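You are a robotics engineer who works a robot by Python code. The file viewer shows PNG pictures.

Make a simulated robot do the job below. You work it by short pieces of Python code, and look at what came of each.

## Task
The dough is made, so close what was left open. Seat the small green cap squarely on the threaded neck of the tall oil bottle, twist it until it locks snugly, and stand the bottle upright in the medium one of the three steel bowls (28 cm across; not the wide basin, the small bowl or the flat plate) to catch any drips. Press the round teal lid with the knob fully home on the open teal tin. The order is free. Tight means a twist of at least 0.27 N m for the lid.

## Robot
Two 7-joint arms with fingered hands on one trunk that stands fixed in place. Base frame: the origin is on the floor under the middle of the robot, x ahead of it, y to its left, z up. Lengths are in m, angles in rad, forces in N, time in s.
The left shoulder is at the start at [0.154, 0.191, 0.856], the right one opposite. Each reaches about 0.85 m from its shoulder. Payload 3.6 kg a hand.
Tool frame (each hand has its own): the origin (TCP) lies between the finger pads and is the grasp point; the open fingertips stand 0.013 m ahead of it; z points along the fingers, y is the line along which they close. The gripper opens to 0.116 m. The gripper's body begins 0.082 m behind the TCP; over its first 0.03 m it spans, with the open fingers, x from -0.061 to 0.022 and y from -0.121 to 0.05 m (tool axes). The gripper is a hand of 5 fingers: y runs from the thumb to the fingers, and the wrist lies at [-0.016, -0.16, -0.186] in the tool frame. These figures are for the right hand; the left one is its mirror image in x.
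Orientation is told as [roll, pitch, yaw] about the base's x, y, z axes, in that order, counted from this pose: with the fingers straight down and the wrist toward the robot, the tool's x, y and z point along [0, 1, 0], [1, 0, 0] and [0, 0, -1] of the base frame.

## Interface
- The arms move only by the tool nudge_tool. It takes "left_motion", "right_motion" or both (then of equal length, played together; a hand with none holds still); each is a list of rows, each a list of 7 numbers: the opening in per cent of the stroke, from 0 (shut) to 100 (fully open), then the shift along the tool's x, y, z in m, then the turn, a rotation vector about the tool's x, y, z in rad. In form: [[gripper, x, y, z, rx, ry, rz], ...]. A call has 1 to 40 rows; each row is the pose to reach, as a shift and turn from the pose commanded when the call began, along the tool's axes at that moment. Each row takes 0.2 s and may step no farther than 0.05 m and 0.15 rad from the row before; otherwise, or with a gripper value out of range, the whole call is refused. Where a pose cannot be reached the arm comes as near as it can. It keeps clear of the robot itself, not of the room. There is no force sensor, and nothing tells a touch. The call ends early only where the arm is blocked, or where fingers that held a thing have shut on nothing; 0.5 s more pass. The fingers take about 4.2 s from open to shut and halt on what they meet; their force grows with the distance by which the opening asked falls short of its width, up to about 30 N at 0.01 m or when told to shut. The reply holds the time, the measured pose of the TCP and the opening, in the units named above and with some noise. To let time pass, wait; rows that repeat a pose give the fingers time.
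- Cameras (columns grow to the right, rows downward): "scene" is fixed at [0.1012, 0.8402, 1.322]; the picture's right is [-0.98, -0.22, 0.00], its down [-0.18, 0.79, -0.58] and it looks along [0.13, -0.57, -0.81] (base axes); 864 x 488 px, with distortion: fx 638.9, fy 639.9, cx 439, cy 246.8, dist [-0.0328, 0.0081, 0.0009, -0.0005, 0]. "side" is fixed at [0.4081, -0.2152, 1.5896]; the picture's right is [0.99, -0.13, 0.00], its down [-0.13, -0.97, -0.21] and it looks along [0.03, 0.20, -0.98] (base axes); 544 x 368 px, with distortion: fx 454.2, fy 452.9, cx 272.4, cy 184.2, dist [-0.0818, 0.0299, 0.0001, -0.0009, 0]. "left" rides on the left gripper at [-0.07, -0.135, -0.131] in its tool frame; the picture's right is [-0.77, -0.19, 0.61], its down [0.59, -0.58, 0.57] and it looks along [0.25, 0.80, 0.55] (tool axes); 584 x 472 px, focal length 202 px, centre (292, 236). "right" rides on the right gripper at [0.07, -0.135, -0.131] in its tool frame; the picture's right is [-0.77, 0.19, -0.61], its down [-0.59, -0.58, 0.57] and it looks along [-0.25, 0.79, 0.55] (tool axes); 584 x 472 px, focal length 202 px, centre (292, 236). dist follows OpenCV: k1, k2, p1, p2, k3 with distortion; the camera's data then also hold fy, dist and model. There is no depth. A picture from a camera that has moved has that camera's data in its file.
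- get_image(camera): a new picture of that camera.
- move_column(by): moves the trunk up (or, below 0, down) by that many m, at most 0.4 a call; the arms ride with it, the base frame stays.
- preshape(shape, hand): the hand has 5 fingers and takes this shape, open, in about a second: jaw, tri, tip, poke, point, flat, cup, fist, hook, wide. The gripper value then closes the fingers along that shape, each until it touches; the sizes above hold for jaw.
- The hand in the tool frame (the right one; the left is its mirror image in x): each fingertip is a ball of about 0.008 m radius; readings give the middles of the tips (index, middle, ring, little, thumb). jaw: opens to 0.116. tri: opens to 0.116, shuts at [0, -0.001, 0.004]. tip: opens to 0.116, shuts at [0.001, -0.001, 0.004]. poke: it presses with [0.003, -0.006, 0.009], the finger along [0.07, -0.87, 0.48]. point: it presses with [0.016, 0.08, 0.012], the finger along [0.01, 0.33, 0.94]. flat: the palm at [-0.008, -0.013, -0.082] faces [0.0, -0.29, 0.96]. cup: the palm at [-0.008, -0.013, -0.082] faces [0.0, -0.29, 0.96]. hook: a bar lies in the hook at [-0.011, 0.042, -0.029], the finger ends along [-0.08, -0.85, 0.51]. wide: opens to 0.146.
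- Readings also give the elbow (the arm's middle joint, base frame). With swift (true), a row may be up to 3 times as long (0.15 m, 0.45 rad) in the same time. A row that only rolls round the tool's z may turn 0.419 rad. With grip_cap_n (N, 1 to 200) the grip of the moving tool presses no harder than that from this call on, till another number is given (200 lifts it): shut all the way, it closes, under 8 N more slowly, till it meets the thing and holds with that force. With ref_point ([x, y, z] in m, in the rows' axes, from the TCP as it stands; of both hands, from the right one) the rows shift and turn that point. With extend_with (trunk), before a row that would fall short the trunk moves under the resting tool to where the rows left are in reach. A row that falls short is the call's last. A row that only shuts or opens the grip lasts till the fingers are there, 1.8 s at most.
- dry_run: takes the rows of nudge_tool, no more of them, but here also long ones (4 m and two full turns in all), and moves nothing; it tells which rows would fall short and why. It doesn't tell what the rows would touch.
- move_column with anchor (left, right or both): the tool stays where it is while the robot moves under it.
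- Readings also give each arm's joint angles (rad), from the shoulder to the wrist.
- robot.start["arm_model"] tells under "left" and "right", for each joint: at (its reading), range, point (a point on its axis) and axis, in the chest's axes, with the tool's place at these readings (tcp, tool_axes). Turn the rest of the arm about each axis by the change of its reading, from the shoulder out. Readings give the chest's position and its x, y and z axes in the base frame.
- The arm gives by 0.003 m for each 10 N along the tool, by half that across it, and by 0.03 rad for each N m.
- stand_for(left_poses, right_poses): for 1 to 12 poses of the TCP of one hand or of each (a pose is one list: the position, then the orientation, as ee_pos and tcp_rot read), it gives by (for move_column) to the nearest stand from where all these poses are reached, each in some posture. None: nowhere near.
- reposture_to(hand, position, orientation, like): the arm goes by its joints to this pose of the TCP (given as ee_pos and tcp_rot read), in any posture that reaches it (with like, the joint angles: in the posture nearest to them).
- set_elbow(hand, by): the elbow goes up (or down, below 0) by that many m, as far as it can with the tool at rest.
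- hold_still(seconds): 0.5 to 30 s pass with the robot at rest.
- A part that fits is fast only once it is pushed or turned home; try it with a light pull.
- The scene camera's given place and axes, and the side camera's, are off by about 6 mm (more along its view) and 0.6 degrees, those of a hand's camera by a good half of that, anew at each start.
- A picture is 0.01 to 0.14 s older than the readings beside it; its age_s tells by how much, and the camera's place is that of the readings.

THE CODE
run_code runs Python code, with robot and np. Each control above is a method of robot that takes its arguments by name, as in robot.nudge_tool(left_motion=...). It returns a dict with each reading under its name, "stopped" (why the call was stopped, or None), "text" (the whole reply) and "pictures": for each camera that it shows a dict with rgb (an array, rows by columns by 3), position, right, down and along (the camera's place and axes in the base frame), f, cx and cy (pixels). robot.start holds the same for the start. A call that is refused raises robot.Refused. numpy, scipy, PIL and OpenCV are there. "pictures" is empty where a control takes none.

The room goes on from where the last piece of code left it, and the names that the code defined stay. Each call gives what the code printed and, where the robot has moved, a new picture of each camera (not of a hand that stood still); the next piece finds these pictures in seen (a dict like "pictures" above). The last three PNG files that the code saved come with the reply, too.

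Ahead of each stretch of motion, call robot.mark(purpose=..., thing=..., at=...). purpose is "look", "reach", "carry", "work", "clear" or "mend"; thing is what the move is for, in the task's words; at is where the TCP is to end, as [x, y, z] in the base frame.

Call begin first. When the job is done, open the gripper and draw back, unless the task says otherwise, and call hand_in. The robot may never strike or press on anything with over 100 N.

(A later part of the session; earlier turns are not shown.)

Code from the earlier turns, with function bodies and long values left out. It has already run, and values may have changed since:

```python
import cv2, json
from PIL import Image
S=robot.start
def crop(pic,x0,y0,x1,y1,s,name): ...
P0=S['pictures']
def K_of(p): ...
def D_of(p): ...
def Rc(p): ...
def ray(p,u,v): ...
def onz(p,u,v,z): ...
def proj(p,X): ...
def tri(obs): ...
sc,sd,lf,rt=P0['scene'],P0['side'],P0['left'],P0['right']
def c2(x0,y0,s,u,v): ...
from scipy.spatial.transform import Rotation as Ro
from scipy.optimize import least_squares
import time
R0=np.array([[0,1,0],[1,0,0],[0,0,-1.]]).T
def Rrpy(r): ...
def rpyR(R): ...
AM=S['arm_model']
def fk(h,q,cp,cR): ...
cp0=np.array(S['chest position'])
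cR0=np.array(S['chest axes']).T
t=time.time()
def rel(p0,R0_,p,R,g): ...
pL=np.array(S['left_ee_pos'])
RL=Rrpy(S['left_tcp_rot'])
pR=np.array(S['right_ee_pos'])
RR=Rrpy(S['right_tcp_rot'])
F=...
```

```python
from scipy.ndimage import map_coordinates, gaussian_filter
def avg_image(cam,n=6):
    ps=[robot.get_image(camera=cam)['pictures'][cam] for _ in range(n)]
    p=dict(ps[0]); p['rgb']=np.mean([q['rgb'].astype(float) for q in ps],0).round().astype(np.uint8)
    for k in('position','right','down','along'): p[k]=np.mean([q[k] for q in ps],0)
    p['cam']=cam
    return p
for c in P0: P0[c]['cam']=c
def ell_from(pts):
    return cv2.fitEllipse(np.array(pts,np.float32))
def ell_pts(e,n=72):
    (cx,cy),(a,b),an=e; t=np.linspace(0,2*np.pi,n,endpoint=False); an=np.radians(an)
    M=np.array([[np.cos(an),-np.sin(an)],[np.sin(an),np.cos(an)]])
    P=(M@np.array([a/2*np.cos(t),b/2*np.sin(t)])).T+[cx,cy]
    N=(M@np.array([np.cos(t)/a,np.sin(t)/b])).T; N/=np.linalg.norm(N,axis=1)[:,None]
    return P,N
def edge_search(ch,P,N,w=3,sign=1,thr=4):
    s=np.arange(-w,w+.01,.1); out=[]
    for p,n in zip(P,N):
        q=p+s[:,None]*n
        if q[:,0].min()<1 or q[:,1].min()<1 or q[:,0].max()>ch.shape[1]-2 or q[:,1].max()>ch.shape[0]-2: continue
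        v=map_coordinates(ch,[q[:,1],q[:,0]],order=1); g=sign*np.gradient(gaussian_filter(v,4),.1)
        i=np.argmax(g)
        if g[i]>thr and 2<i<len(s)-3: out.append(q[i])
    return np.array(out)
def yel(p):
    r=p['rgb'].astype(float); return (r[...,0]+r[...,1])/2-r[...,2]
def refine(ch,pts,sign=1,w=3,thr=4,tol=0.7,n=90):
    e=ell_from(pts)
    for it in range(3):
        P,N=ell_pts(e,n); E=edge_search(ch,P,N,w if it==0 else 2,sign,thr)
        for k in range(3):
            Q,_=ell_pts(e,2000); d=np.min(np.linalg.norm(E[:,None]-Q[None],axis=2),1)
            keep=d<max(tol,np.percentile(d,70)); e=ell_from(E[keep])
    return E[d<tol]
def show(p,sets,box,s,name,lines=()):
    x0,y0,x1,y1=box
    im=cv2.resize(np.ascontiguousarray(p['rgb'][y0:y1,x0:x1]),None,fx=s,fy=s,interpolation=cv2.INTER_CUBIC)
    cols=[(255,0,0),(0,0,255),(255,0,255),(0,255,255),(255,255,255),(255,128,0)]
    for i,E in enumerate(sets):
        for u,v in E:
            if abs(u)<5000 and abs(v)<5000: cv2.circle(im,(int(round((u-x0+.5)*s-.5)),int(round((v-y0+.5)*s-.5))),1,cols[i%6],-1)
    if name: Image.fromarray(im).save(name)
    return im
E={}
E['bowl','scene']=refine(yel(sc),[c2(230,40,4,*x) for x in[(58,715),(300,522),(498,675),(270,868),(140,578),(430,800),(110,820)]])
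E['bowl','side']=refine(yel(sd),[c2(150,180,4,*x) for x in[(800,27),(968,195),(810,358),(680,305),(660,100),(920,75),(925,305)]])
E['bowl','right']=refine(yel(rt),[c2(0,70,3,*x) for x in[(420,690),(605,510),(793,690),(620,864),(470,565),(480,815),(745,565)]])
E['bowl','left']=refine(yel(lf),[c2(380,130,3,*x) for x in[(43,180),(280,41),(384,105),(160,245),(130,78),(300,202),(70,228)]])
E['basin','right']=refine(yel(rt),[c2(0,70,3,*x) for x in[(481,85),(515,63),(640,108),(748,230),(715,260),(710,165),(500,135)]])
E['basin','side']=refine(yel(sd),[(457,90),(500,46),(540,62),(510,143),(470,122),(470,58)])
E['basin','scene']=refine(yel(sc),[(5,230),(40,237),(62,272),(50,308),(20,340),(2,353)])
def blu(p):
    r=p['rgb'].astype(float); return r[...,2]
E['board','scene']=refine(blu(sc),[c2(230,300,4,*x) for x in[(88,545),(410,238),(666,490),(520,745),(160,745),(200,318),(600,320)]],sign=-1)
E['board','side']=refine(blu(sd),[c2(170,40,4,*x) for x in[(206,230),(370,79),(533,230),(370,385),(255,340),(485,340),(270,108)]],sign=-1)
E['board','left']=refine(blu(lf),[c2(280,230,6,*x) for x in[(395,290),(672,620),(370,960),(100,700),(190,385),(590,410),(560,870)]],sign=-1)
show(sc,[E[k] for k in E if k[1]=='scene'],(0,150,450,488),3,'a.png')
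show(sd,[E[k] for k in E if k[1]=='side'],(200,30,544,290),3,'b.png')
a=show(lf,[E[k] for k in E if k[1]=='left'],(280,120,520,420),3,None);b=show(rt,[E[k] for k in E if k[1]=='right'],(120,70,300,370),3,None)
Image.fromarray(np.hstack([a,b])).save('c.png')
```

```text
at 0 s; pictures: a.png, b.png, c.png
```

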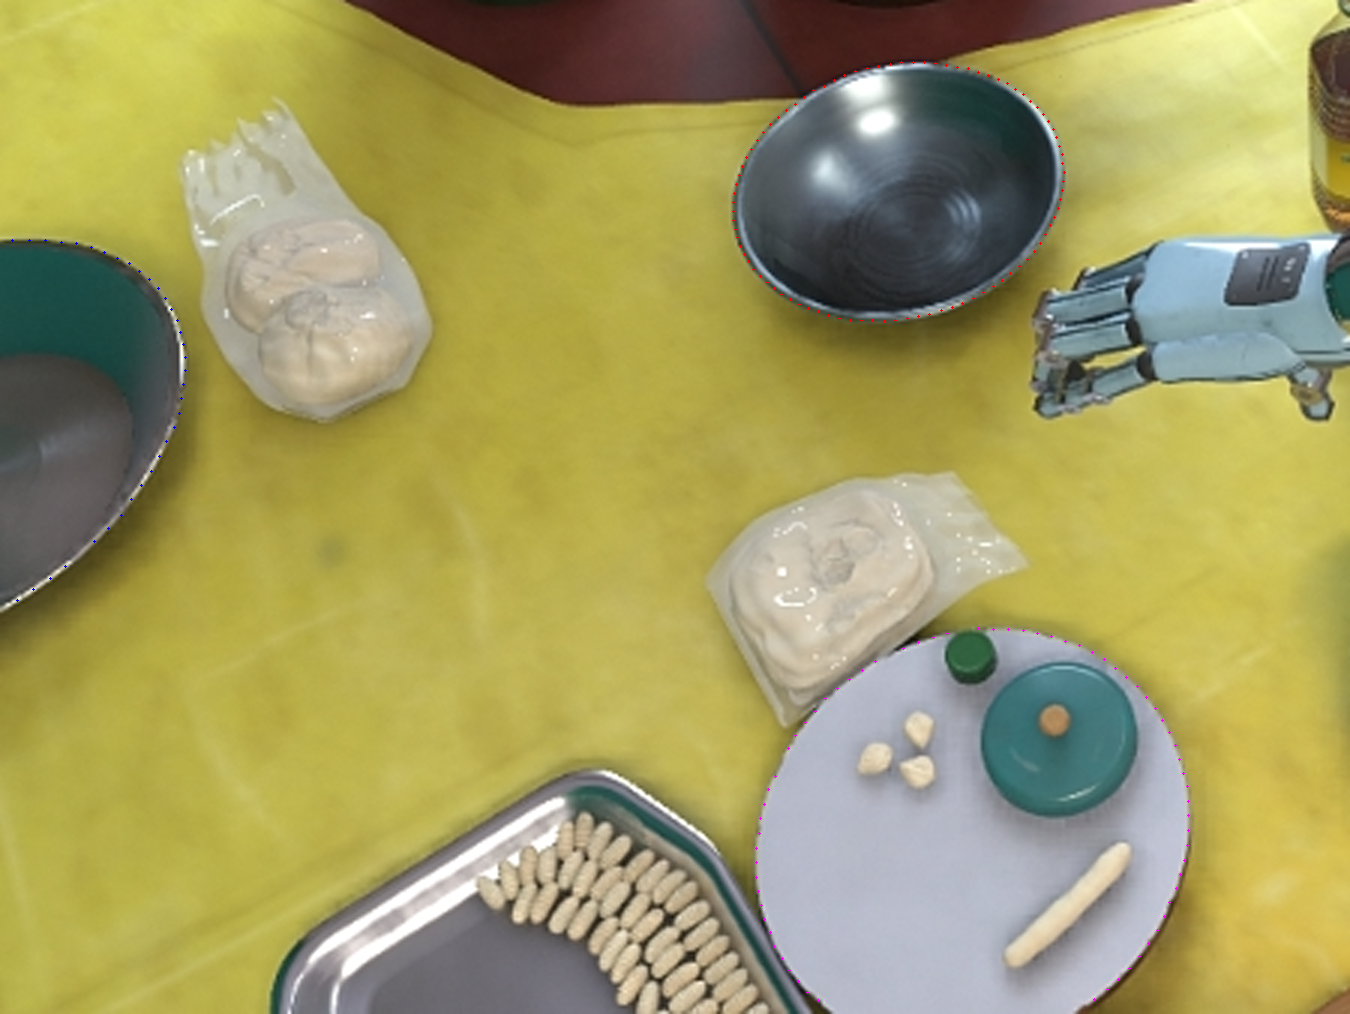

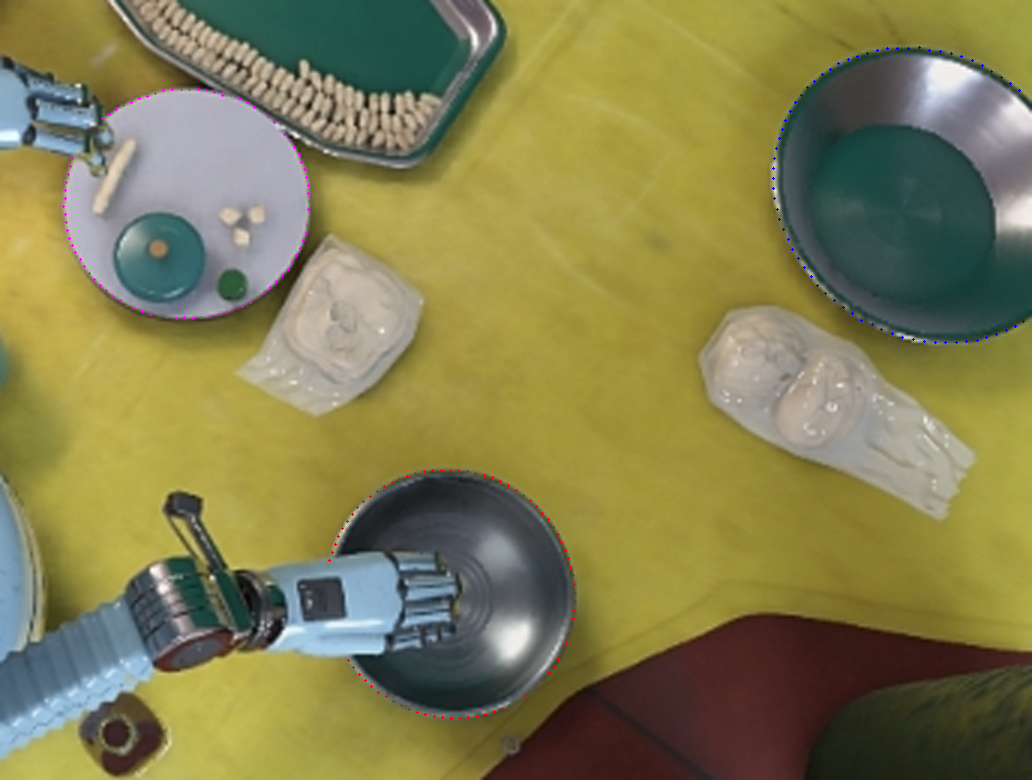

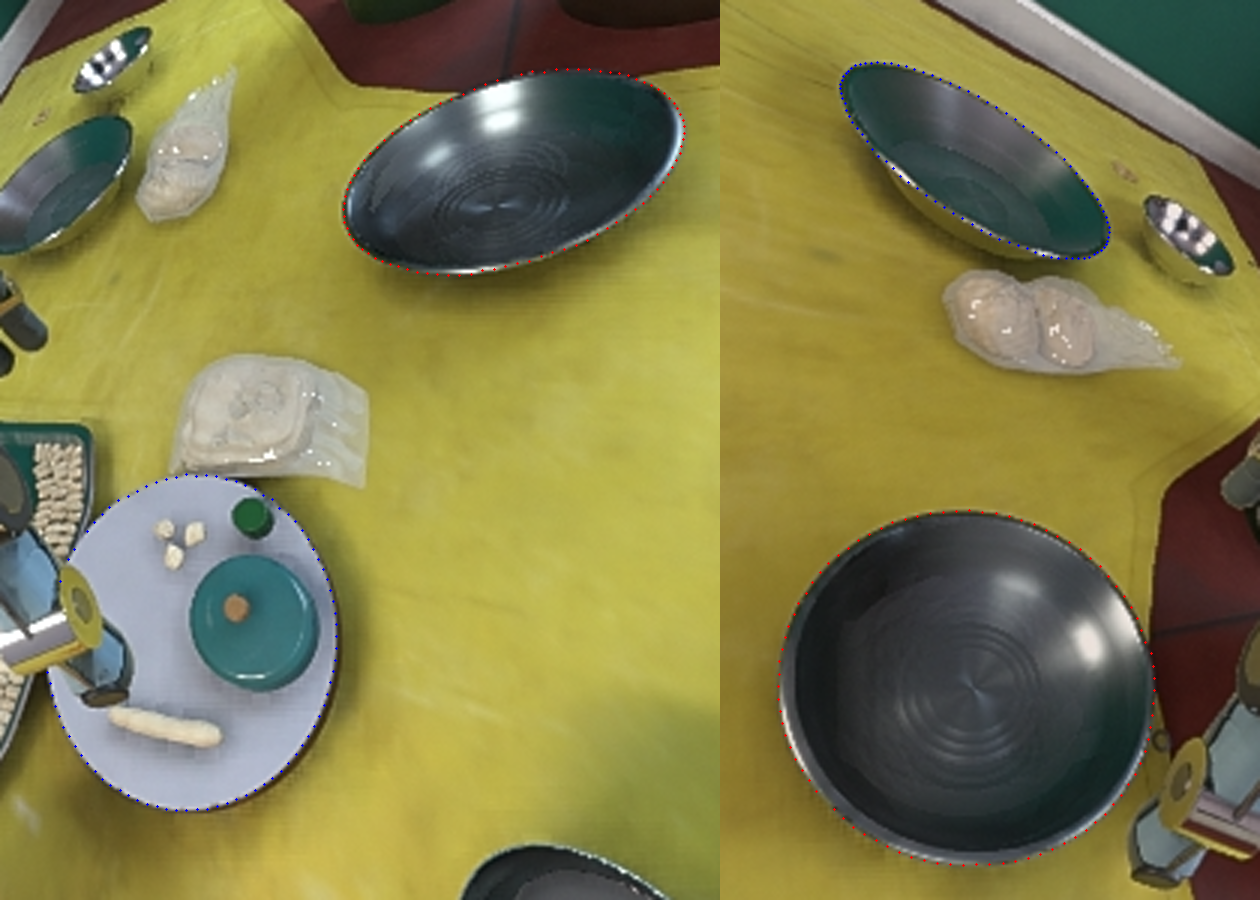

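```python
PICS={c:P0[c] for c in P0}
F['bagc2']=dict(scene=c2(230,300,4,352,30),side=c2(170,40,4,541,515),left=c2(280,230,6,737,128),right=c2(0,70,3,160,645))
F['g1']=dict(side=c2(150,180,4,880,392),right=c2(0,70,3,800,740))
F['bowlc']=dict(right=c2(0,70,3,616,688),left=c2(380,130,3,200,176),scene=c2(230,40,4,295,743))
F['spot']=dict(scene=c2(0,150,3,328,550),side=c2(200,30,3,657,240),right=c2(0,70,3,464,257),left=c2(280,120,3,124,264))
F['thumbR']=dict(scene=c2(230,40,4,547,345))
F['thumbL']=dict(scene=c2(0,150,3,1319,406))
F['idxR']=dict(scene=c2(230,40,4,303,323))
PRI={'g1':([0,0,0.002],[9,9,.003]),'spot':([0,0,0.002],[9,9,.003]),'bowlc':([0,0,0.004],[9,9,.003]),
 'thumbR':(pR+RR@np.array([0,-.0667,.004]),[.002]*3),'thumbL':(pL+RL@np.array([0,-.0667,.004]),[.002]*3),'idxR':(pR+RR@np.array([.009,.066,.005]),[.002]*3)}
CIR={'bowl':[.69,-.07,.08,.14],'basin':[1.3,.3,.1,.19],'board':[.46,.43,.045,.155]}
CAL={c:np.zeros(6) for c in('scene','side','left','right')}
def cal(p,C=None,extra=None):
    d=(C or CAL)[p['cam']]
    if extra is not None: d=d+extra
    R=Rc(p); q=dict(p); q['position']=np.array(p['position'])+R@d[:3]; R2=R@Ro.from_rotvec(d[3:]).as_matrix()
    q['right'],q['down'],q['along']=R2.T; q['cx']=p['cx']-.5;q['cy']=p['cy']-.5
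    return q
def rays(p,uv):
    n=cv2.undistortPoints(np.array(uv,float).reshape(-1,1,2),K_of(p),D_of(p))[:,0]
    d=np.c_[n,np.ones(len(n))]@Rc(p).T
    return np.array(p['position'],float),d/np.linalg.norm(d,axis=1)[:,None]
def circ_res(p,uv,c):
    o,d=rays(p,uv); X=o+d*((c[2]-o[2])/d[:,2])[:,None]
    v=X[:,:2]-c[:2]; r=np.linalg.norm(v,axis=1); u=v/r[:,None]
    Y=np.c_[c[:2]+u*c[3],X[:,2]]; T=np.c_[-u[:,1],u[:,0],0*r]*1e-4
    a=proj(p,Y);b=proj(p,Y+T); t=b-a; t/=np.linalg.norm(t,axis=1)[:,None]
    e=uv-a; return e[:,0]*t[:,1]-e[:,1]*t[:,0]
PT={}; EX={}
def BA(verbose=True):
    cams=list(CAL); pk=list(F); ck=list(CIR); hk=[k for k in PICS if PICS[k]['cam'] in('left','right')]
    for k in pk:
        if k not in PT: PT[k]=tri([(cal(PICS[c]),*uv) for c,uv in F[k].items()])[0] if len(F[k])>1 else np.array(PRI[k][0])
    x0=np.concatenate([CAL[c] for c in cams]+[EX.get(k,np.zeros(6)) for k in hk]+[PT[k] for k in pk]+[CIR[k] for k in ck])
    def un(x):
        i=0;C={};X={};Pn={};Cc={}
        for c in cams: C[c]=x[i:i+6];i+=6
        for c in hk: X[c]=x[i:i+6];i+=6
        for k in pk: Pn[k]=x[i:i+3];i+=3
        for k in ck: Cc[k]=x[i:i+4];i+=4
        return C,X,Pn,Cc
    def res(x,rep=False):
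        C,X,Pn,Cc=un(x); Q={k:cal(p,C,X.get(k)) for k,p in PICS.items()}; r=[]
        for c in cams:
            s=np.array([.005,.005,.008,.008,.008,.008])*(0.55 if c in('left','right') else 1); r.append(C[c]/s)
        for c in hk: r.append(X[c]/np.array([.0004]*3+[.0012]*3))
        for k in pk:
            for c,uv in F[k].items():
                e=proj(Q[c],Pn[k])[0]-uv; r.append(e/0.5)
                if rep and np.abs(e).max()>0.8: print('  res',k,c,e)
            if k in PRI: r.append((Pn[k]-PRI[k][0])/PRI[k][1])
        for (k,c),uv in E.items():
            e=circ_res(Q[c],uv,Cc[k]); r.append(e/0.35*min(1,np.sqrt(10/len(e))))
            if rep: print('  circ',k,c,len(e),round(e.mean(),2),round(e.std(),2))
        return np.concatenate(r)
    so=least_squares(res,x0,x_scale=0.01,loss='soft_l1',f_scale=2)
    C,X,Pn,Cc=un(so.x); CAL.update(C);EX.update(X);PT.update(Pn);CIR.update(Cc)
    sg=un(np.sqrt(np.diag(np.linalg.inv(so.jac.T@so.jac))))
    if verbose:
        res(so.x,True)
        for c in cams: print(c,C[c],sg[0][c])
        for k in pk: print(k,Pn[k],sg[2][k])
        for k in ck: print(k,Cc[k],sg[3][k])
BA()
```

```text
res bagc2 scene [-0.8739  0.2264]
  res spot left [-2.9855  4.6453]
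  circ bowl scene 90 0.04 0.2
  circ bowl side 79 -0.03 0.14
  circ bowl right 89 -0.05 0.24
  circ bowl left 89 0.01 0.26
  circ basin right 90 -0.04 0.21
  circ basin side 65 -0.05 0.15
  circ basin scene 35 0.03 0.22
  circ board scene 68 0.07 0.18
  circ board side 84 -0.0 0.19
  circ board left 81 -0.09 0.2
scene [-0.0065 -0.0006 -0.0073  0.006  -0.0076  0.0089] [0.0034 0.0029 0.0047 0.0021 0.0027 0.0026]
side [ 0.0005 -0.003   0.0003 -0.0015 -0.0015 -0.0004] [0.0038 0.0044 0.0045 0.0028 0.0026 0.0026]
left [-0.0002  0.0005 -0.0008 -0.0024  0.0008 -0.0051] [0.0021 0.0019 0.0021 0.0029 0.0027 0.0026]
right [-0.0012  0.0008  0.0071 -0.0024 -0.0045 -0.0013] [0.0019 0.0017 0.002  0.0026 0.003  0.0026]
knob [0.4142 0.3646 0.0839] [0.0021 0.002  0.003 ]
cap [0.4951 0.3185 0.0593] [0.0022 0.002  0.0031]
d1 [0.5155 0.3783 0.0471] [0.0023 0.0021 0.0031]
d2 [0.538  0.4064 0.0474] [0.0023 0.0021 0.0032]
d3 [0.5055 0.4083 0.0473] [0.0023 0.0021 0.0031]
bagc [0.4884 0.2202 0.0087] [0.0022 0.002  0.0033]
bagc2 [0.5728 0.1557 0.0126] [0.0021 0.0019 0.0027]
g1 [ 0.7413 -0.2559  0.0028] [0.0026 0.0026 0.0026]
bowlc [ 0.6924 -0.0798  0.003 ] [0.0024 0.0022 0.0024]
spot [1.0339 0.3224 0.0034] [0.0034 0.0026 0.0024]
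thumbR [ 0.4842 -0.0963  0.3816] [0.0014 0.0017 0.0017]
thumbL [0.2345 0.3092 0.4601] [0.0014 0.0016 0.0019]
idxR [ 0.6178 -0.0868  0.3808] [0.0015 0.0017 0.0017]
bowl [ 0.6908 -0.0776  0.0634  0.1406] [0.0021 0.002  0.002  0.0005]
basin [1.3531 0.3244 0.0709 0.1931] [0.0041 0.003  0.0026 0.0008]
board [0.4561 0.4362 0.0423 0.1494] [0.002  0.002  0.0025 0.0006]
at 0 s; pictures: none, as the robot has not moved
```

```python
del F['spot']['left']
A0={c:avg_image(c,6) for c in('scene','side','left')}
def zoom(p,u,v,r,s,interp=cv2.INTER_CUBIC):
    u=int(u);v=int(v); im=cv2.copyMakeBorder(np.ascontiguousarray(p['rgb']),r,r,r,r,cv2.BORDER_CONSTANT)[v:v+2*r,u:u+2*r]
    return cv2.resize(im,None,fx=s,fy=s,interpolation=interp)
Image.fromarray(np.hstack([zoom(A0['scene'],323,368,15,14),zoom(A0['side'],277,125,15,14),zoom(A0['left'],364,292,15,14)])).save('a.png')
Image.fromarray(np.hstack([zoom(A0['scene'],353,395,30,8),zoom(A0['side'],253,115,30,8),zoom(A0['left'],364,327,30,8)])).save('b.png')
Image.fromarray(np.hstack([zoom(A0['scene'],454,155,20,16),zoom(A0['side'],240,274,20,16)])).save('c.png')
print(robot.get_image(camera='scene')['text'])
```

```text
taken
at 0 s; pictures: a.png, b.png, c.png
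```

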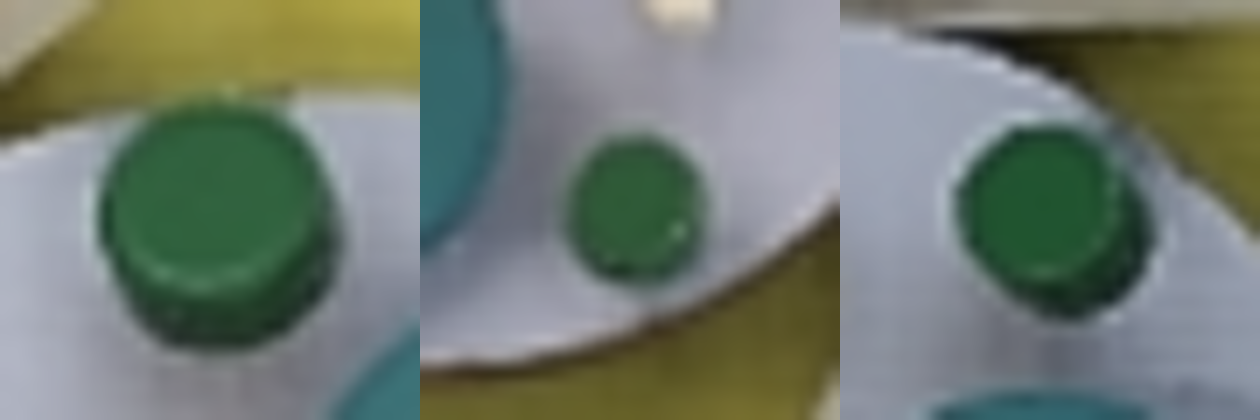

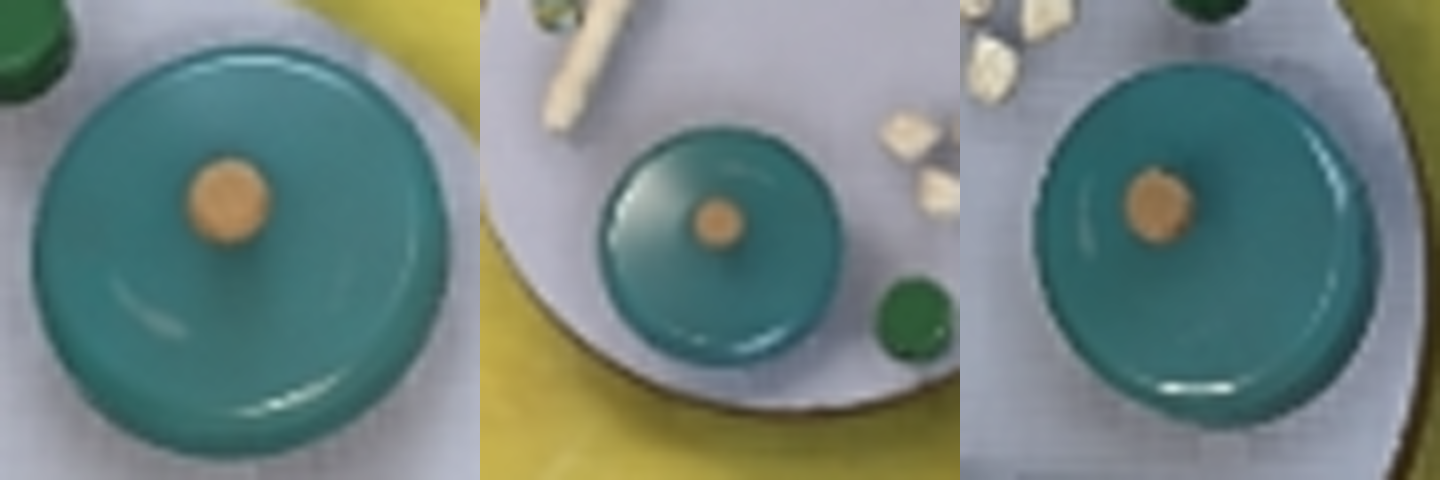

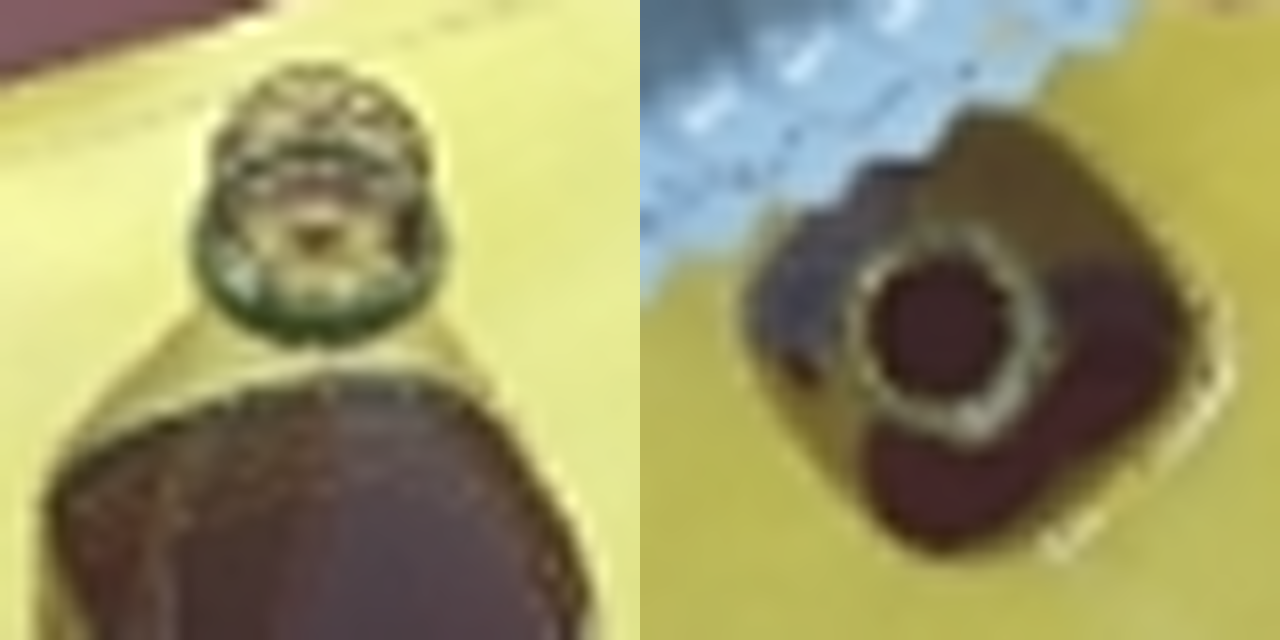

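```python
from scipy.spatial import ConvexHull
def circle3(c,r,ax=(0,0,1),n=90):
    ax=np.array(ax,float);ax/=np.linalg.norm(ax); a=np.cross(ax,[0.01,1,0.02]);a/=np.linalg.norm(a);b=np.cross(ax,a)
    t=np.linspace(0,2*np.pi,n,endpoint=False)
    return np.array(c)+r*(np.outer(np.cos(t),a)+np.outer(np.sin(t),b))
def hull_res(p,uv,X):
    q=proj(p,X); H=ConvexHull(q); return (uv@H.equations[:,:2].T+H.equations[:,2]).max(1)
def cyl(x,y,z0,z1,r): return np.vstack([circle3([x,y,z0],r),circle3([x,y,z1],r)])
def lum(p): return p['rgb'].astype(float)@[.3,.59,.11]
def red(p): return p['rgb'][...,0].astype(float)
def ring(u,v,a,b=None): 
    b=b or a; t=np.linspace(0,6.28,9)[:-1]; return np.c_[u+a*np.cos(t),v+b*1.001*np.sin(t)]
Q={c:cal(A0[c]) for c in A0}
capE={'scene':refine(lum(A0['scene']),ring(323.2,368.7,8.7,9),n=40),'side':refine(lum(A0['side']),ring(277,124.5,5,5.5),w=2,n=30),'left':refine(lum(A0['left']),ring(363.8,292.2,7),n=40)}
so=least_squares(lambda x:np.concatenate([hull_res(Q[c],capE[c],cyl(*x)) for c in capE]),[.495,.318,.042,.06,.018],x_scale=.01,loss='soft_l1',f_scale=.3);print('cap',so.x,so.fun.std());capfit=so.x
lidE={'scene':refine(lum(A0['scene']),ring(352.7,396,26,26)),'side':refine(lum(A0['side']),ring(252.7,115.3,15)),'left':refine(lum(A0['left']),ring(364.3,327.2,21.5,22.5))}
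so=least_squares(lambda x:np.concatenate([hull_res(Q[c],lidE[c],cyl(*x)) for c in lidE]),[.414,.365,.042,.055,.055],x_scale=.01,loss='soft_l1',f_scale=.3);print('lid',so.x,so.fun.std());lidfit=so.x
knE={'scene':refine(red(A0['scene']),ring(351.2,389.7,5.2),sign=-1,w=2,n=30),'side':refine(red(A0['side']),ring(252.3,112.3,3),sign=-1,w=2,n=20),'left':refine(red(A0['left']),ring(358.4,322.3,4.5),sign=-1,w=2,n=30)}
so=least_squares(lambda x:np.concatenate([hull_res(Q[c],knE[c],cyl(*x)) for c in knE]),[.414,.365,.08,.085,.01],x_scale=.01,loss='soft_l1',f_scale=.3);print('knob',so.x,so.fun.std());knfit=so.x
# tin: rim
tinrim={'scene':np.array([c2(430,320,8,*x) for x in[(172,370),(210,262),(280,203),(370,181),(480,208),(555,280),(586,375),(545,490),(450,549),(370,557),(280,528),(200,455)]]),
 'left':np.array([c2(380,130,3,*x) for x in[(159,890),(178,838),(235,816),(300,832),(375,880),(440,955),(472,1015),(168,955),(193,1015)]])}
tinbot=np.array([c2(430,320,8,*x) for x in[(182,620),(215,690),(280,742),(365,761),(450,742),(520,690),(550,620),(178,500),(567,500)]])
so=least_squares(lambda x:np.concatenate([circ_res(Q[c],tinrim[c],x[:4]) for c in tinrim]+[hull_res(Q['scene'],tinbot,cyl(x[0],x[1],x[4],x[2],x[3]))]),[.18,.33,.15,.05,0],x_scale=.01);print('tin',so.x,so.fun.std());tinfit=so.x
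print('neck',tri([(Q['scene'],*c2(434,135,16,320,130)),(Q['side'],*c2(220,254,16,938-640,326))]))
print('ring',tri([(Q['scene'],*c2(434,135,16,318,250)),(Q['side'],*c2(220,254,16,945-640,328))]))
for z in(0.2,):
    for uv in[(100,310),(350,105),(560,330),(300,555),(160,450),(450,470),(480,190)]:
        print(uv,onz(Q['side'],*c2(220,254,16,*uv),z))
```

```text
cap [0.4959 0.3191 0.0421 0.0584 0.0176] 0.18793973296895877
lid [0.4144 0.3649 0.0427 0.0593 0.0546] 0.1649387712519549
knob [0.4141 0.3649 0.0814 0.0845 0.01  ] 0.2444450020611023
tin [0.1657 0.2817 0.1378 0.0516 0.002 ] 0.3725916368821126
neck (array([ 0.3134, -0.1876,  0.2777]), [array([-0.2,  0. ]), array([-0.1,  0. ])])
ring (array([ 0.3131, -0.1876,  0.2534]), [array([-0.,  0.]), array([-0.,  0.])])
(100, 310) [ 0.2714 -0.1783  0.2   ]
(350, 105) [ 0.3227 -0.1463  0.2   ]
(560, 330) [ 0.3569 -0.1933  0.2   ]
(300, 555) [ 0.3034 -0.2283  0.2   ]
(160, 450) [ 0.2796 -0.2056  0.2   ]
(450, 470) [ 0.3332 -0.2163  0.2   ]
(480, 190) [ 0.3452 -0.1653  0.2   ]
at 0 s; pictures: none, as the robot has not moved
```

```python
import re
def short(txt): 
    return txt.split('\n')[0][:230]
for name,pos in(('cap',[0.496,0.319,0.056]),('knob',[0.414,0.365,0.082])):
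  for yaw in(0,0.25,0.5,0.75):
    for pit in(0,0.1,0.2):
        rows=[rel(pL,RL,[pos[0],pos[1],z],Rrpy([0,pit,yaw]),60) for z in(0.2,pos[2]+.02,pos[2]+.015,pos[2]+.01,pos[2]+.005,pos[2],pos[2]-0.005)]
        print(name,yaw,pit,short(robot.dry_run(left_motion=rows)['text']))
```

```text
cap 0 0 left hand would fall short: row 2, 3, 4, 5, 6, 7 (row 2: the arm is stretched; short by 0.017 m and 0.0 rad; no clear posture reaches the last pose from here; with extend_with the robot looks for a place from which the rows are in
cap 0 0.1 left hand would fall short: row 2, 3, 4, 5, 6, 7 (row 2: the arm is stretched; short by 0.007 m and 0.0 rad; no clear posture reaches the last pose from here; with extend_with the robot looks for a place from which the rows are in
cap 0 0.2 left hand would fall short: row 3, 4, 5, 6, 7 (row 3: the arm is stretched; short by 0.007 m and 0.0 rad; no clear posture reaches the last pose from here; with extend_with the robot looks for a place from which the rows are in re
cap 0.25 0 left hand would fall short: row 2, 3, 4, 5, 6, 7 (row 2: the arm is stretched; short by 0.008 m and 0.0 rad; no clear posture reaches the last pose from here; with extend_with the robot looks for a place from which the rows are in
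cap 0.25 0.1 left hand would fall short: row 3, 4, 5, 6, 7 (row 3: the arm is stretched; short by 0.004 m and 0.0 rad; no clear posture reaches the last pose from here; with extend_with the robot looks for a place from which the rows are in re
cap 0.25 0.2 left hand would fall short: row 4, 5, 6, 7 (row 4: the arm is stretched; short by 0.004 m and 0.0 rad; no clear posture reaches the last pose from here; with extend_with the robot looks for a place from which the rows are in reach
cap 0.5 0 left hand would fall short: row 2, 3, 4, 5, 6, 7 (row 2: the arm is stretched; short by 0.005 m and 0.0 rad; no clear posture reaches the last pose from here; with extend_with the robot looks for a place from which the rows are in
cap 0.5 0.1 left hand would fall short: row 4, 5, 6, 7 (row 4: the arm is stretched; short by 0.006 m and 0.0 rad; no clear posture reaches the last pose from here; with extend_with the robot looks for a place from which the rows are in reach
cap 0.5 0.2 left hand would fall short: row 5, 6, 7 (row 5: the arm is stretched; short by 0.006 m and 0.0 rad; no clear posture reaches the last pose from here; with extend_with the robot looks for a place from which the rows are in reach)
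cap 0.75 0 left hand would fall short: row 2, 3, 4, 5, 6, 7 (row 2: the arm is stretched; short by 0.009 m and 0.0 rad; no clear posture reaches the last pose from here; with extend_with the robot looks for a place from which the rows are in
cap 0.75 0.1 left hand would fall short: row 3, 4, 5, 6, 7 (row 3: the arm is stretched; short by 0.004 m and 0.0 rad; no clear posture reaches the last pose from here; with extend_with the robot looks for a place from which the rows are in re
cap 0.75 0.2 left hand would fall short: row 4, 5, 6, 7 (row 4: the arm is stretched; short by 0.003 m and 0.0 rad; no clear posture reaches the last pose from here; with extend_with the robot looks for a place from which the rows are in reach
knob 0 0 left hand would fall short: row 6, 7 (row 6: the arm is stretched; short by 0.007 m and 0.0 rad; no clear posture reaches the last pose from here; with extend_with the robot looks for a place from which the rows are in reach)
knob 0 0.1 every row is in reach
knob 0 0.2 every row is in reach
knob 0.25 0 every row is in reach
knob 0.25 0.1 every row is in reach
knob 0.25 0.2 every row is in reach
knob 0.5 0 every row is in reach
knob 0.5 0.1 every row is in reach
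knob 0.5 0.2 every row is in reach
knob 0.75 0 every row is in reach
knob 0.75 0.1 every row is in reach
knob 0.75 0.2 every row is in reach
at 0 s; pictures: scene, side
```

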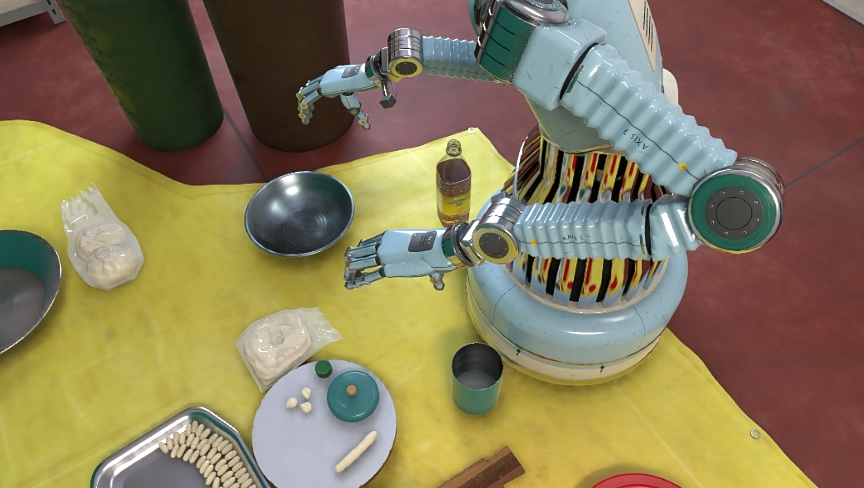

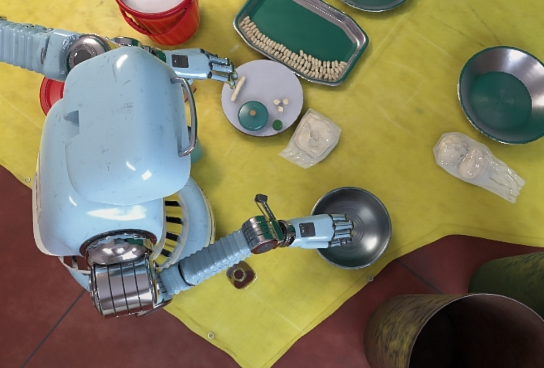

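```python
def ik(h,p,R,q0,cp,cR,w=1e-3,margin=0.0):
    rg=np.array(AM[h]['range']); lo=rg[:,0]+margin;hi=rg[:,1]-margin; q0=np.clip(q0,lo+1e-4,hi-1e-4)
    def f(q):
        pp,RR_,_=fk(h,q,cp,cR); return np.r_[pp-p,0.3*Ro.from_matrix(RR_@R.T).as_rotvec(),w*(q-q0)]
    so=least_squares(f,q0,bounds=(lo,hi),max_nfev=60); return so.x,np.linalg.norm(so.fun[:6])
for z in(0.14,0.12,0.11,0.1,0.09,0.08,0.056):
    q,e=ik('left',np.array([.496,.319,z]),Rrpy([0,0,.5]),np.array([.6,.2,0,.6,0,.3,0]),cp0,cR0); print(z,q,round(e,4))
for q4 in(0.035,.1,.2,.3,.4,.5,.6,.8):
    pts=fk('left',[.6,.2,0,q4,0,0,0],cp0,cR0)[2]; print(q4,np.linalg.norm(pts[5]-pts[1]))
```

```text
0.14 [ 0.4471 -0.1249  0.6762  1.059  -0.0939 -0.0576 -0.0032] 0.0
0.12 [ 0.4996 -0.0837  0.7035  0.8985 -0.0154  0.0398 -0.0844] 0.0
0.11 [ 0.5272 -0.053   0.7023  0.8027  0.0423  0.0961 -0.1298] 0.0
0.1 [ 0.5575 -0.0121  0.6819  0.6892  0.1171  0.1621 -0.1737] 0.0
0.09 [ 0.5972  0.0444  0.6273  0.5412  0.2136  0.2477 -0.2046] 0.0
0.08 [ 0.711   0.1538  0.4647  0.2055  0.3494  0.432  -0.1519] 0.0001
0.056 [ 0.7171  0.1502  0.5318  0.1899  0.2705  0.4202 -0.1375] 0.0219
0.035 0.600881091597239
0.1 0.6021192238729053
0.2 0.602783962298994
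0.3 0.601944394117603
0.4 0.5996026328910092
0.5 0.5957645655915599
0.6 0.5904398385431717
0.8 0.5753876410619743
at 0 s; pictures: none, as the robot has not moved
```

```python
LOG=[]
def upd(r,show_=True):
    global ST
    ST=r; LOG.append({k:v for k,v in r.items() if k!='pictures'})
    if show_: print(r['text'])
    return r
def pose(h,r=None):
    r=r or ST; return np.array(r[h+'_ee_pos']),Rrpy(r[h+'_tcp_rot'])
def chest(r=None):
    r=r or ST; return np.array(r['chest position']),np.array(r['chest axes']).T
robot.mark(purpose='reach',thing='round teal lid with the knob',at=[0.414,0.365,0.08])
upd(robot.move_column(by=-0.046))
upd(robot.preshape(shape='tri',hand='left'))
```

```text
time: 1.3
left_ee_pos: [0.3015, 0.31, 0.419]
left_tcp_rot: [0.002, 0.0, 0.001]
left_finger_gap: 0.1158
left_shape: jaw
left_fingertips: [[-0.0091, 0.0664, 0.0047], [0.0103, 0.0662, 0.0054], [0.029, 0.0656, 0.0], [0.0441, 0.0661, -0.0198], [-0.0001, -0.0668, 0.0041]]
left_joint angles: [-0.819, 0.52, 0.229, 2.487, 0.325, -0.255, 0.297]
left_elbow: [-0.1023, 0.3321, 0.7648]
right_ee_pos: [0.5521, -0.0978, 0.3402]
right_tcp_rot: [0.0, 0.0, 0.001]
right_finger_gap: 0.1161
right_shape: jaw
right_fingertips: [[0.0089, 0.0656, 0.0058], [-0.0102, 0.0661, 0.0054], [-0.0277, 0.0663, 0.0], [-0.0446, 0.0664, -0.02], [0.0, -0.0665, 0.0046]]
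right_joint angles: [0.319, 0.206, -0.318, 2.112, -0.328, -1.044, 0.527]
right_elbow: [0.1337, -0.2413, 0.4912]
trunk travel left (down, up): [0.0, 0.762]
chest position: [0.1669, -0.0, 0.8108]
chest axes: [[0.8306, 0.0001, -0.5568], [0.0001, 1.0, 0.0004], [0.5568, -0.0004, 0.8306]]
time: 2.2
left_ee_pos: [0.3013, 0.31, 0.4188]
left_tcp_rot: [0.002, 0.002, 0.001]
left_finger_gap: 0.1068
left_shape: tri
left_fingertips: [[-0.0101, 0.0656, 0.0047], [0.0103, 0.0662, 0.0054], [0.0253, -0.0253, -0.0472], [0.0369, -0.0281, -0.0518], [-0.0001, -0.0668, 0.0041]]
left_joint angles: [-0.817, 0.52, 0.229, 2.487, 0.325, -0.255, 0.297]
left_elbow: [-0.1015, 0.3273, 0.7581]
right_ee_pos: [0.5519, -0.0977, 0.3398]
right_tcp_rot: [0.0, 0.0, 0.001]
right_finger_gap: 0.1161
right_shape: jaw
right_fingertips: [[0.0089, 0.0656, 0.0058], [-0.0102, 0.0661, 0.0054], [-0.0277, 0.0663, 0.0], [-0.0446, 0.0664, -0.02], [0.0, -0.0665, 0.0046]]
right_joint angles: [0.319, 0.206, -0.318, 2.112, -0.328, -1.042, 0.527]
right_elbow: [0.1337, -0.2413, 0.4912]
trunk travel left (down, up): [0.0, 0.762]
chest position: [0.1669, -0.0, 0.8107]
chest axes: [[0.8306, 0.0003, -0.5568], [-0.0001, 1.0, 0.0004], [0.5568, -0.0003, 0.8306]]
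at 2 s; pictures: scene, right, left, side
```

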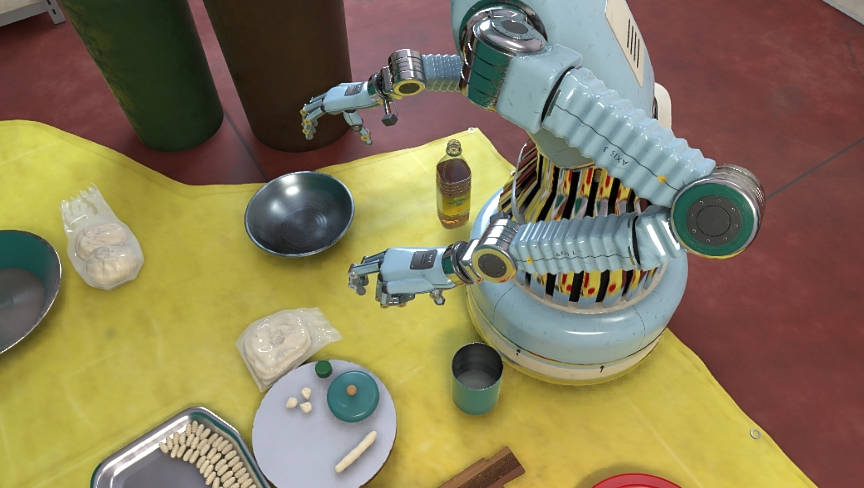

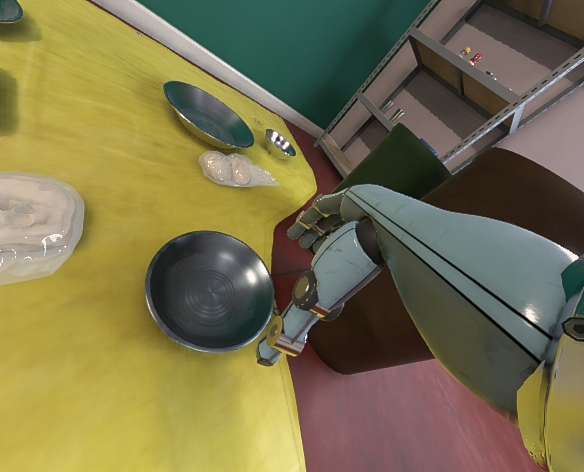

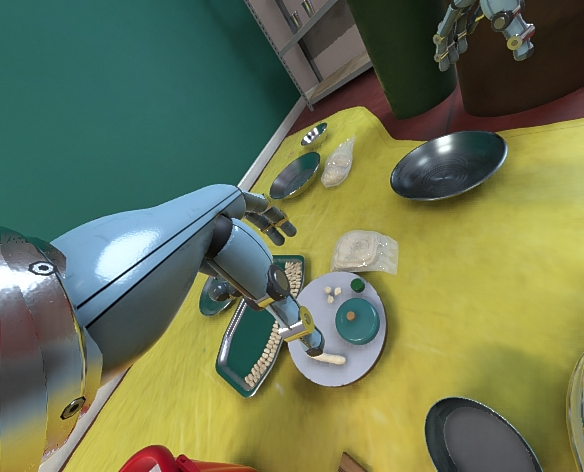

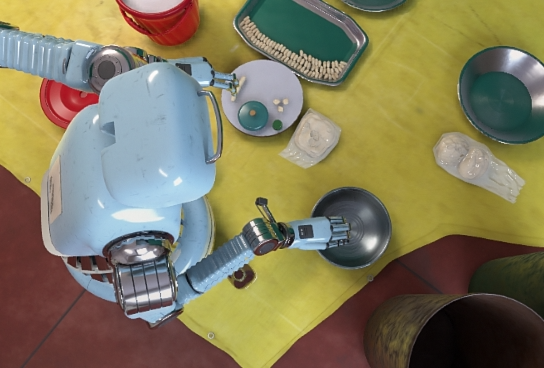

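```python
from scipy.spatial.transform import Slerp
from scipy.interpolate import PchipInterpolator
SEEN={}
def keep(name):
    SEEN[name]={c:dict(p,cam=c) for c,p in seen.items()}; SEEN[name]['ST']=LOG[-1]; return SEEN[name]
keep('s1')
def path(wps,vstep=0.04,rstep=0.12,n=None,nmin=2,ease=True):
    # wps: list of (p,R,g); first is the start. smooth, eased
    P=np.array([w[0] for w in wps],float); Rs=Ro.from_matrix(np.array([w[1] for w in wps])); G=np.array([w[2] for w in wps],float)
    d=[max(np.linalg.norm(P[i+1]-P[i])/vstep,(Rs[i].inv()*Rs[i+1]).magnitude()/rstep,1e-3) for i in range(len(P)-1)]
    s=np.r_[0,np.cumsum(d)]; L=s[-1]
    if n is None: n=max(nmin,int(np.ceil(L+(2 if ease and L>1 else 0))))
    w=np.ones(n)
    if ease and n>=4: w[0]=w[-1]=.3; w[1]=w[-2]=.7
    elif ease and n==3: w[0]=w[-1]=.5
    t=np.clip(np.cumsum(w)/w.sum()*L,0,L)
    fp=PchipInterpolator(s,P) if len(P)>2 else (lambda t:P[0]+np.outer(t/L,P[1]-P[0]))
    return list(zip(fp(t),Slerp(s,Rs)(t).as_matrix(),np.interp(t,s,G)))
CMD={'left':(*pose('left'),100.),'right':(*pose('right'),100.)}
def rows_of(h,pl): 
    p0,R0_,_=CMD[h]; return [rel(p0,R0_,p,R,g) for p,R,g in pl]
def dry(left=None,right=None):
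    kw={}
    if left: kw['left_motion']=rows_of('left',left)
    if right: kw['right_motion']=rows_of('right',right)
    return robot.dry_run(**kw)['text']
def brief(hs=('left','right')):
    print('t',ST['time'],'stopped',ST['stopped'])
    extra=[l for l in ST['text'].split('\n') if not re.match(r'(time|left_|right_|trunk travel|chest )',l)]
    if extra: print(extra)
    for h in hs:
        p,R=pose(h)
        print(h,p,ST[h+'_tcp_rot'],'gap',ST[h+'_finger_gap'],'err mm',np.round((p-CMD[h][0])*1e3,1),'rot',np.round(Ro.from_matrix(R@CMD[h][1].T).as_rotvec(),4))
        print('   tips',ST[h+'_fingertips'],'\n   q',ST[h+'_joint angles'],'elbow',ST[h+'_elbow'])
    print('chest',ST['chest position'])
def go(left=None,right=None,quiet=False,**kw):
    if left: kw['left_motion']=rows_of('left',left)
    if right: kw['right_motion']=rows_of('right',right)
    r=upd(robot.nudge_tool(**kw),False)
    if left: CMD['left']=left[-1]
    if right: CMD['right']=right[-1]
    if not quiet or r['stopped']: brief([h for h,m in(('left',left),('right',right)) if m])
    return r
def W(p,rpy,g): return (np.array(p,float),Rrpy(rpy),float(g))
print(dry([W([.414,.365,.15],[0,0,0],50),W([.414,.365,.07],[0,0,0],50),W([.414,.365,.2],[0,0,0],50),W([.166,.282,.21],[0,0,-.3],50),W([.166,.282,.13],[0,0,-.3],50)]))
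for yaw in(0,.2,.45):
    print(yaw,dry([W([.496,.319,z],[0,0,yaw],50) for z in(.15,.06,.055,.05,.045,.04,.035)]))
for y0 in(0,-.2,-.4,-.6):
    print(y0,dry([W([.496,.319,.1],[0,0,.4],50),W([.48,.1,.34],[0,0,0],50)]+[W([.313,-.188,.275],[0,0,y],50) for y in np.arange(y0,-3,-.2)]))
```

```text
every row is in reach
left fingertips at the last pose, as now bent (base frame): [[0.227, 0.252, 0.124], [0.233, 0.271, 0.124], [0.149, 0.314, 0.177], [0.15, 0.325, 0.185], [0.104, 0.3, 0.124]]
0 left hand would fall short: row 7 (row 7: the arm is stretched; short by 0.004 m and 0.0 rad; no clear posture reaches the last pose from here; with extend_with the robot looks for a place from which the rows are in reach)
left fingertips at the last pose, as now bent (base frame): [[0.564, 0.307, 0.029], [0.564, 0.327, 0.029], [0.47, 0.343, 0.083], [0.468, 0.354, 0.091], [0.432, 0.317, 0.03]]
0.2 every row is in reach
left fingertips at the last pose, as now bent (base frame): [[0.564, 0.32, 0.029], [0.56, 0.34, 0.029], [0.466, 0.337, 0.083], [0.462, 0.348, 0.091], [0.433, 0.304, 0.03]]
0.45 every row is in reach
left fingertips at the last pose, as now bent (base frame): [[0.561, 0.337, 0.029], [0.553, 0.355, 0.029], [0.462, 0.329, 0.083], [0.455, 0.338, 0.091], [0.438, 0.288, 0.03]]
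0 left hand would fall short: row 3, 4, 5, 6, 7, 8, 9, 10, 11, 12, 13, 14, 15, 16, 17 (row 3: the arm would meet the robot's body; short by 0.17 m and 0.0 rad; no clear posture reaches the last pose from here; with extend_with the robot looks for a place from which the rows are in reach)
left fingertips at the last pose, as now bent (base frame): [[0.248, -0.202, 0.27], [0.255, -0.221, 0.27], [0.348, -0.205, 0.324], [0.353, -0.214, 0.332], [0.376, -0.167, 0.271]]
-0.2 left hand would fall short: row 3, 4, 5, 6, 7, 8, 9, 10, 11, 12, 13, 14, 15, 16 (row 3: the arm would meet the robot's body; short by 0.143 m and 0.087 rad; no clear posture reaches the last pose from here; with extend_with the robot looks for a place from which the rows are in reach)
left fingertips at the last pose, as now bent (base frame): [[0.248, -0.202, 0.27], [0.255, -0.221, 0.27], [0.348, -0.205, 0.324], [0.353, -0.214, 0.332], [0.376, -0.167, 0.271]]
-0.4 left hand would fall short: row 3, 4, 5, 10, 11, 12, 13, 14, 15 (row 3: the arm would meet the robot's body; short by 0.122 m and 0.157 rad; no clear posture reaches the last pose from here; with extend_with the robot looks for a place from which the rows are in reach)
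left fingertips at the last pose, as now bent (base frame): [[0.248, -0.202, 0.27], [0.255, -0.221, 0.27], [0.348, -0.205, 0.324], [0.353, -0.214, 0.332], [0.376, -0.167, 0.271]]
-0.6 left hand would fall short: row 3, 4, 9, 10, 11, 12, 13, 14 (row 3: the arm would meet the robot's body; short by 0.097 m and 0.175 rad; no clear posture reaches the last pose from here; with extend_with the robot looks for a place from which the rows are in reach)
left fingertips at the last pose, as now bent (base frame): [[0.248, -0.202, 0.27], [0.255, -0.221, 0.27], [0.348, -0.205, 0.324], [0.353, -0.214, 0.332], [0.376, -0.167, 0.271]]
at 2 s; pictures: scene, left, side
```

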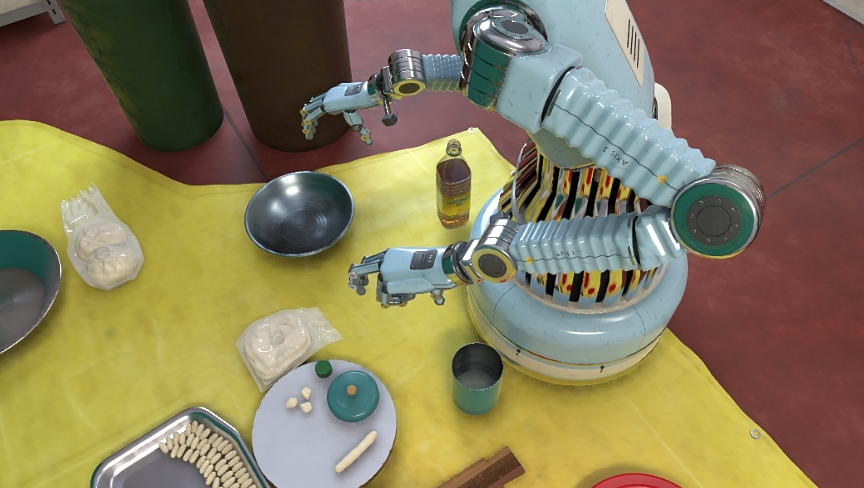

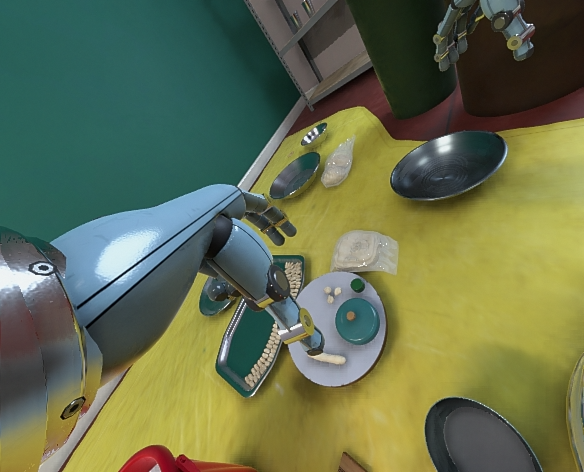

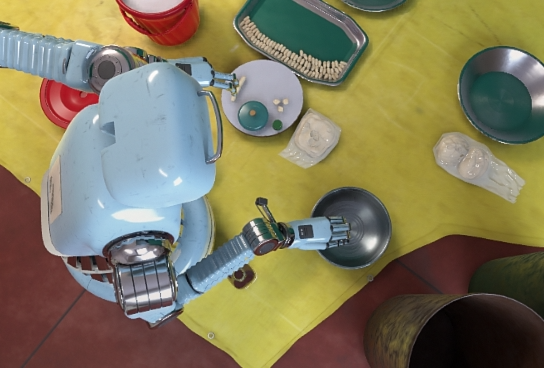

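```python
pl=path([CMD['left'],W([.414,.365,.125],[0,0,0],45)])
print(len(pl),short(dry(pl)))
go(left=pl)
```

```text
10 every row is in reach
t 5.5 stopped None
["left joints allow a turn about the tool's z of: [1.047, -0.349]"]
left [0.4157 0.3632 0.124 ] [-0.002, 0.0, -0.001] gap 0.0521 err mm [ 1.7 -1.8 -1. ] rot [-0.002  0.    -0.001]
   tips [[-0.009, 0.034, 0.0037], [0.0088, 0.0342, 0.0038], [0.0246, -0.0261, -0.0505], [0.0378, -0.0292, -0.0599], [0.0002, -0.0349, 0.0047]] 
   q [0.105, 0.56, -0.154, 1.208, 0.314, 0.15, 0.274] elbow [0.0923, 0.3548, 0.5431]
chest [0.1671, 0.0001, 0.8107]
at 6 s; pictures: scene, left, side
```

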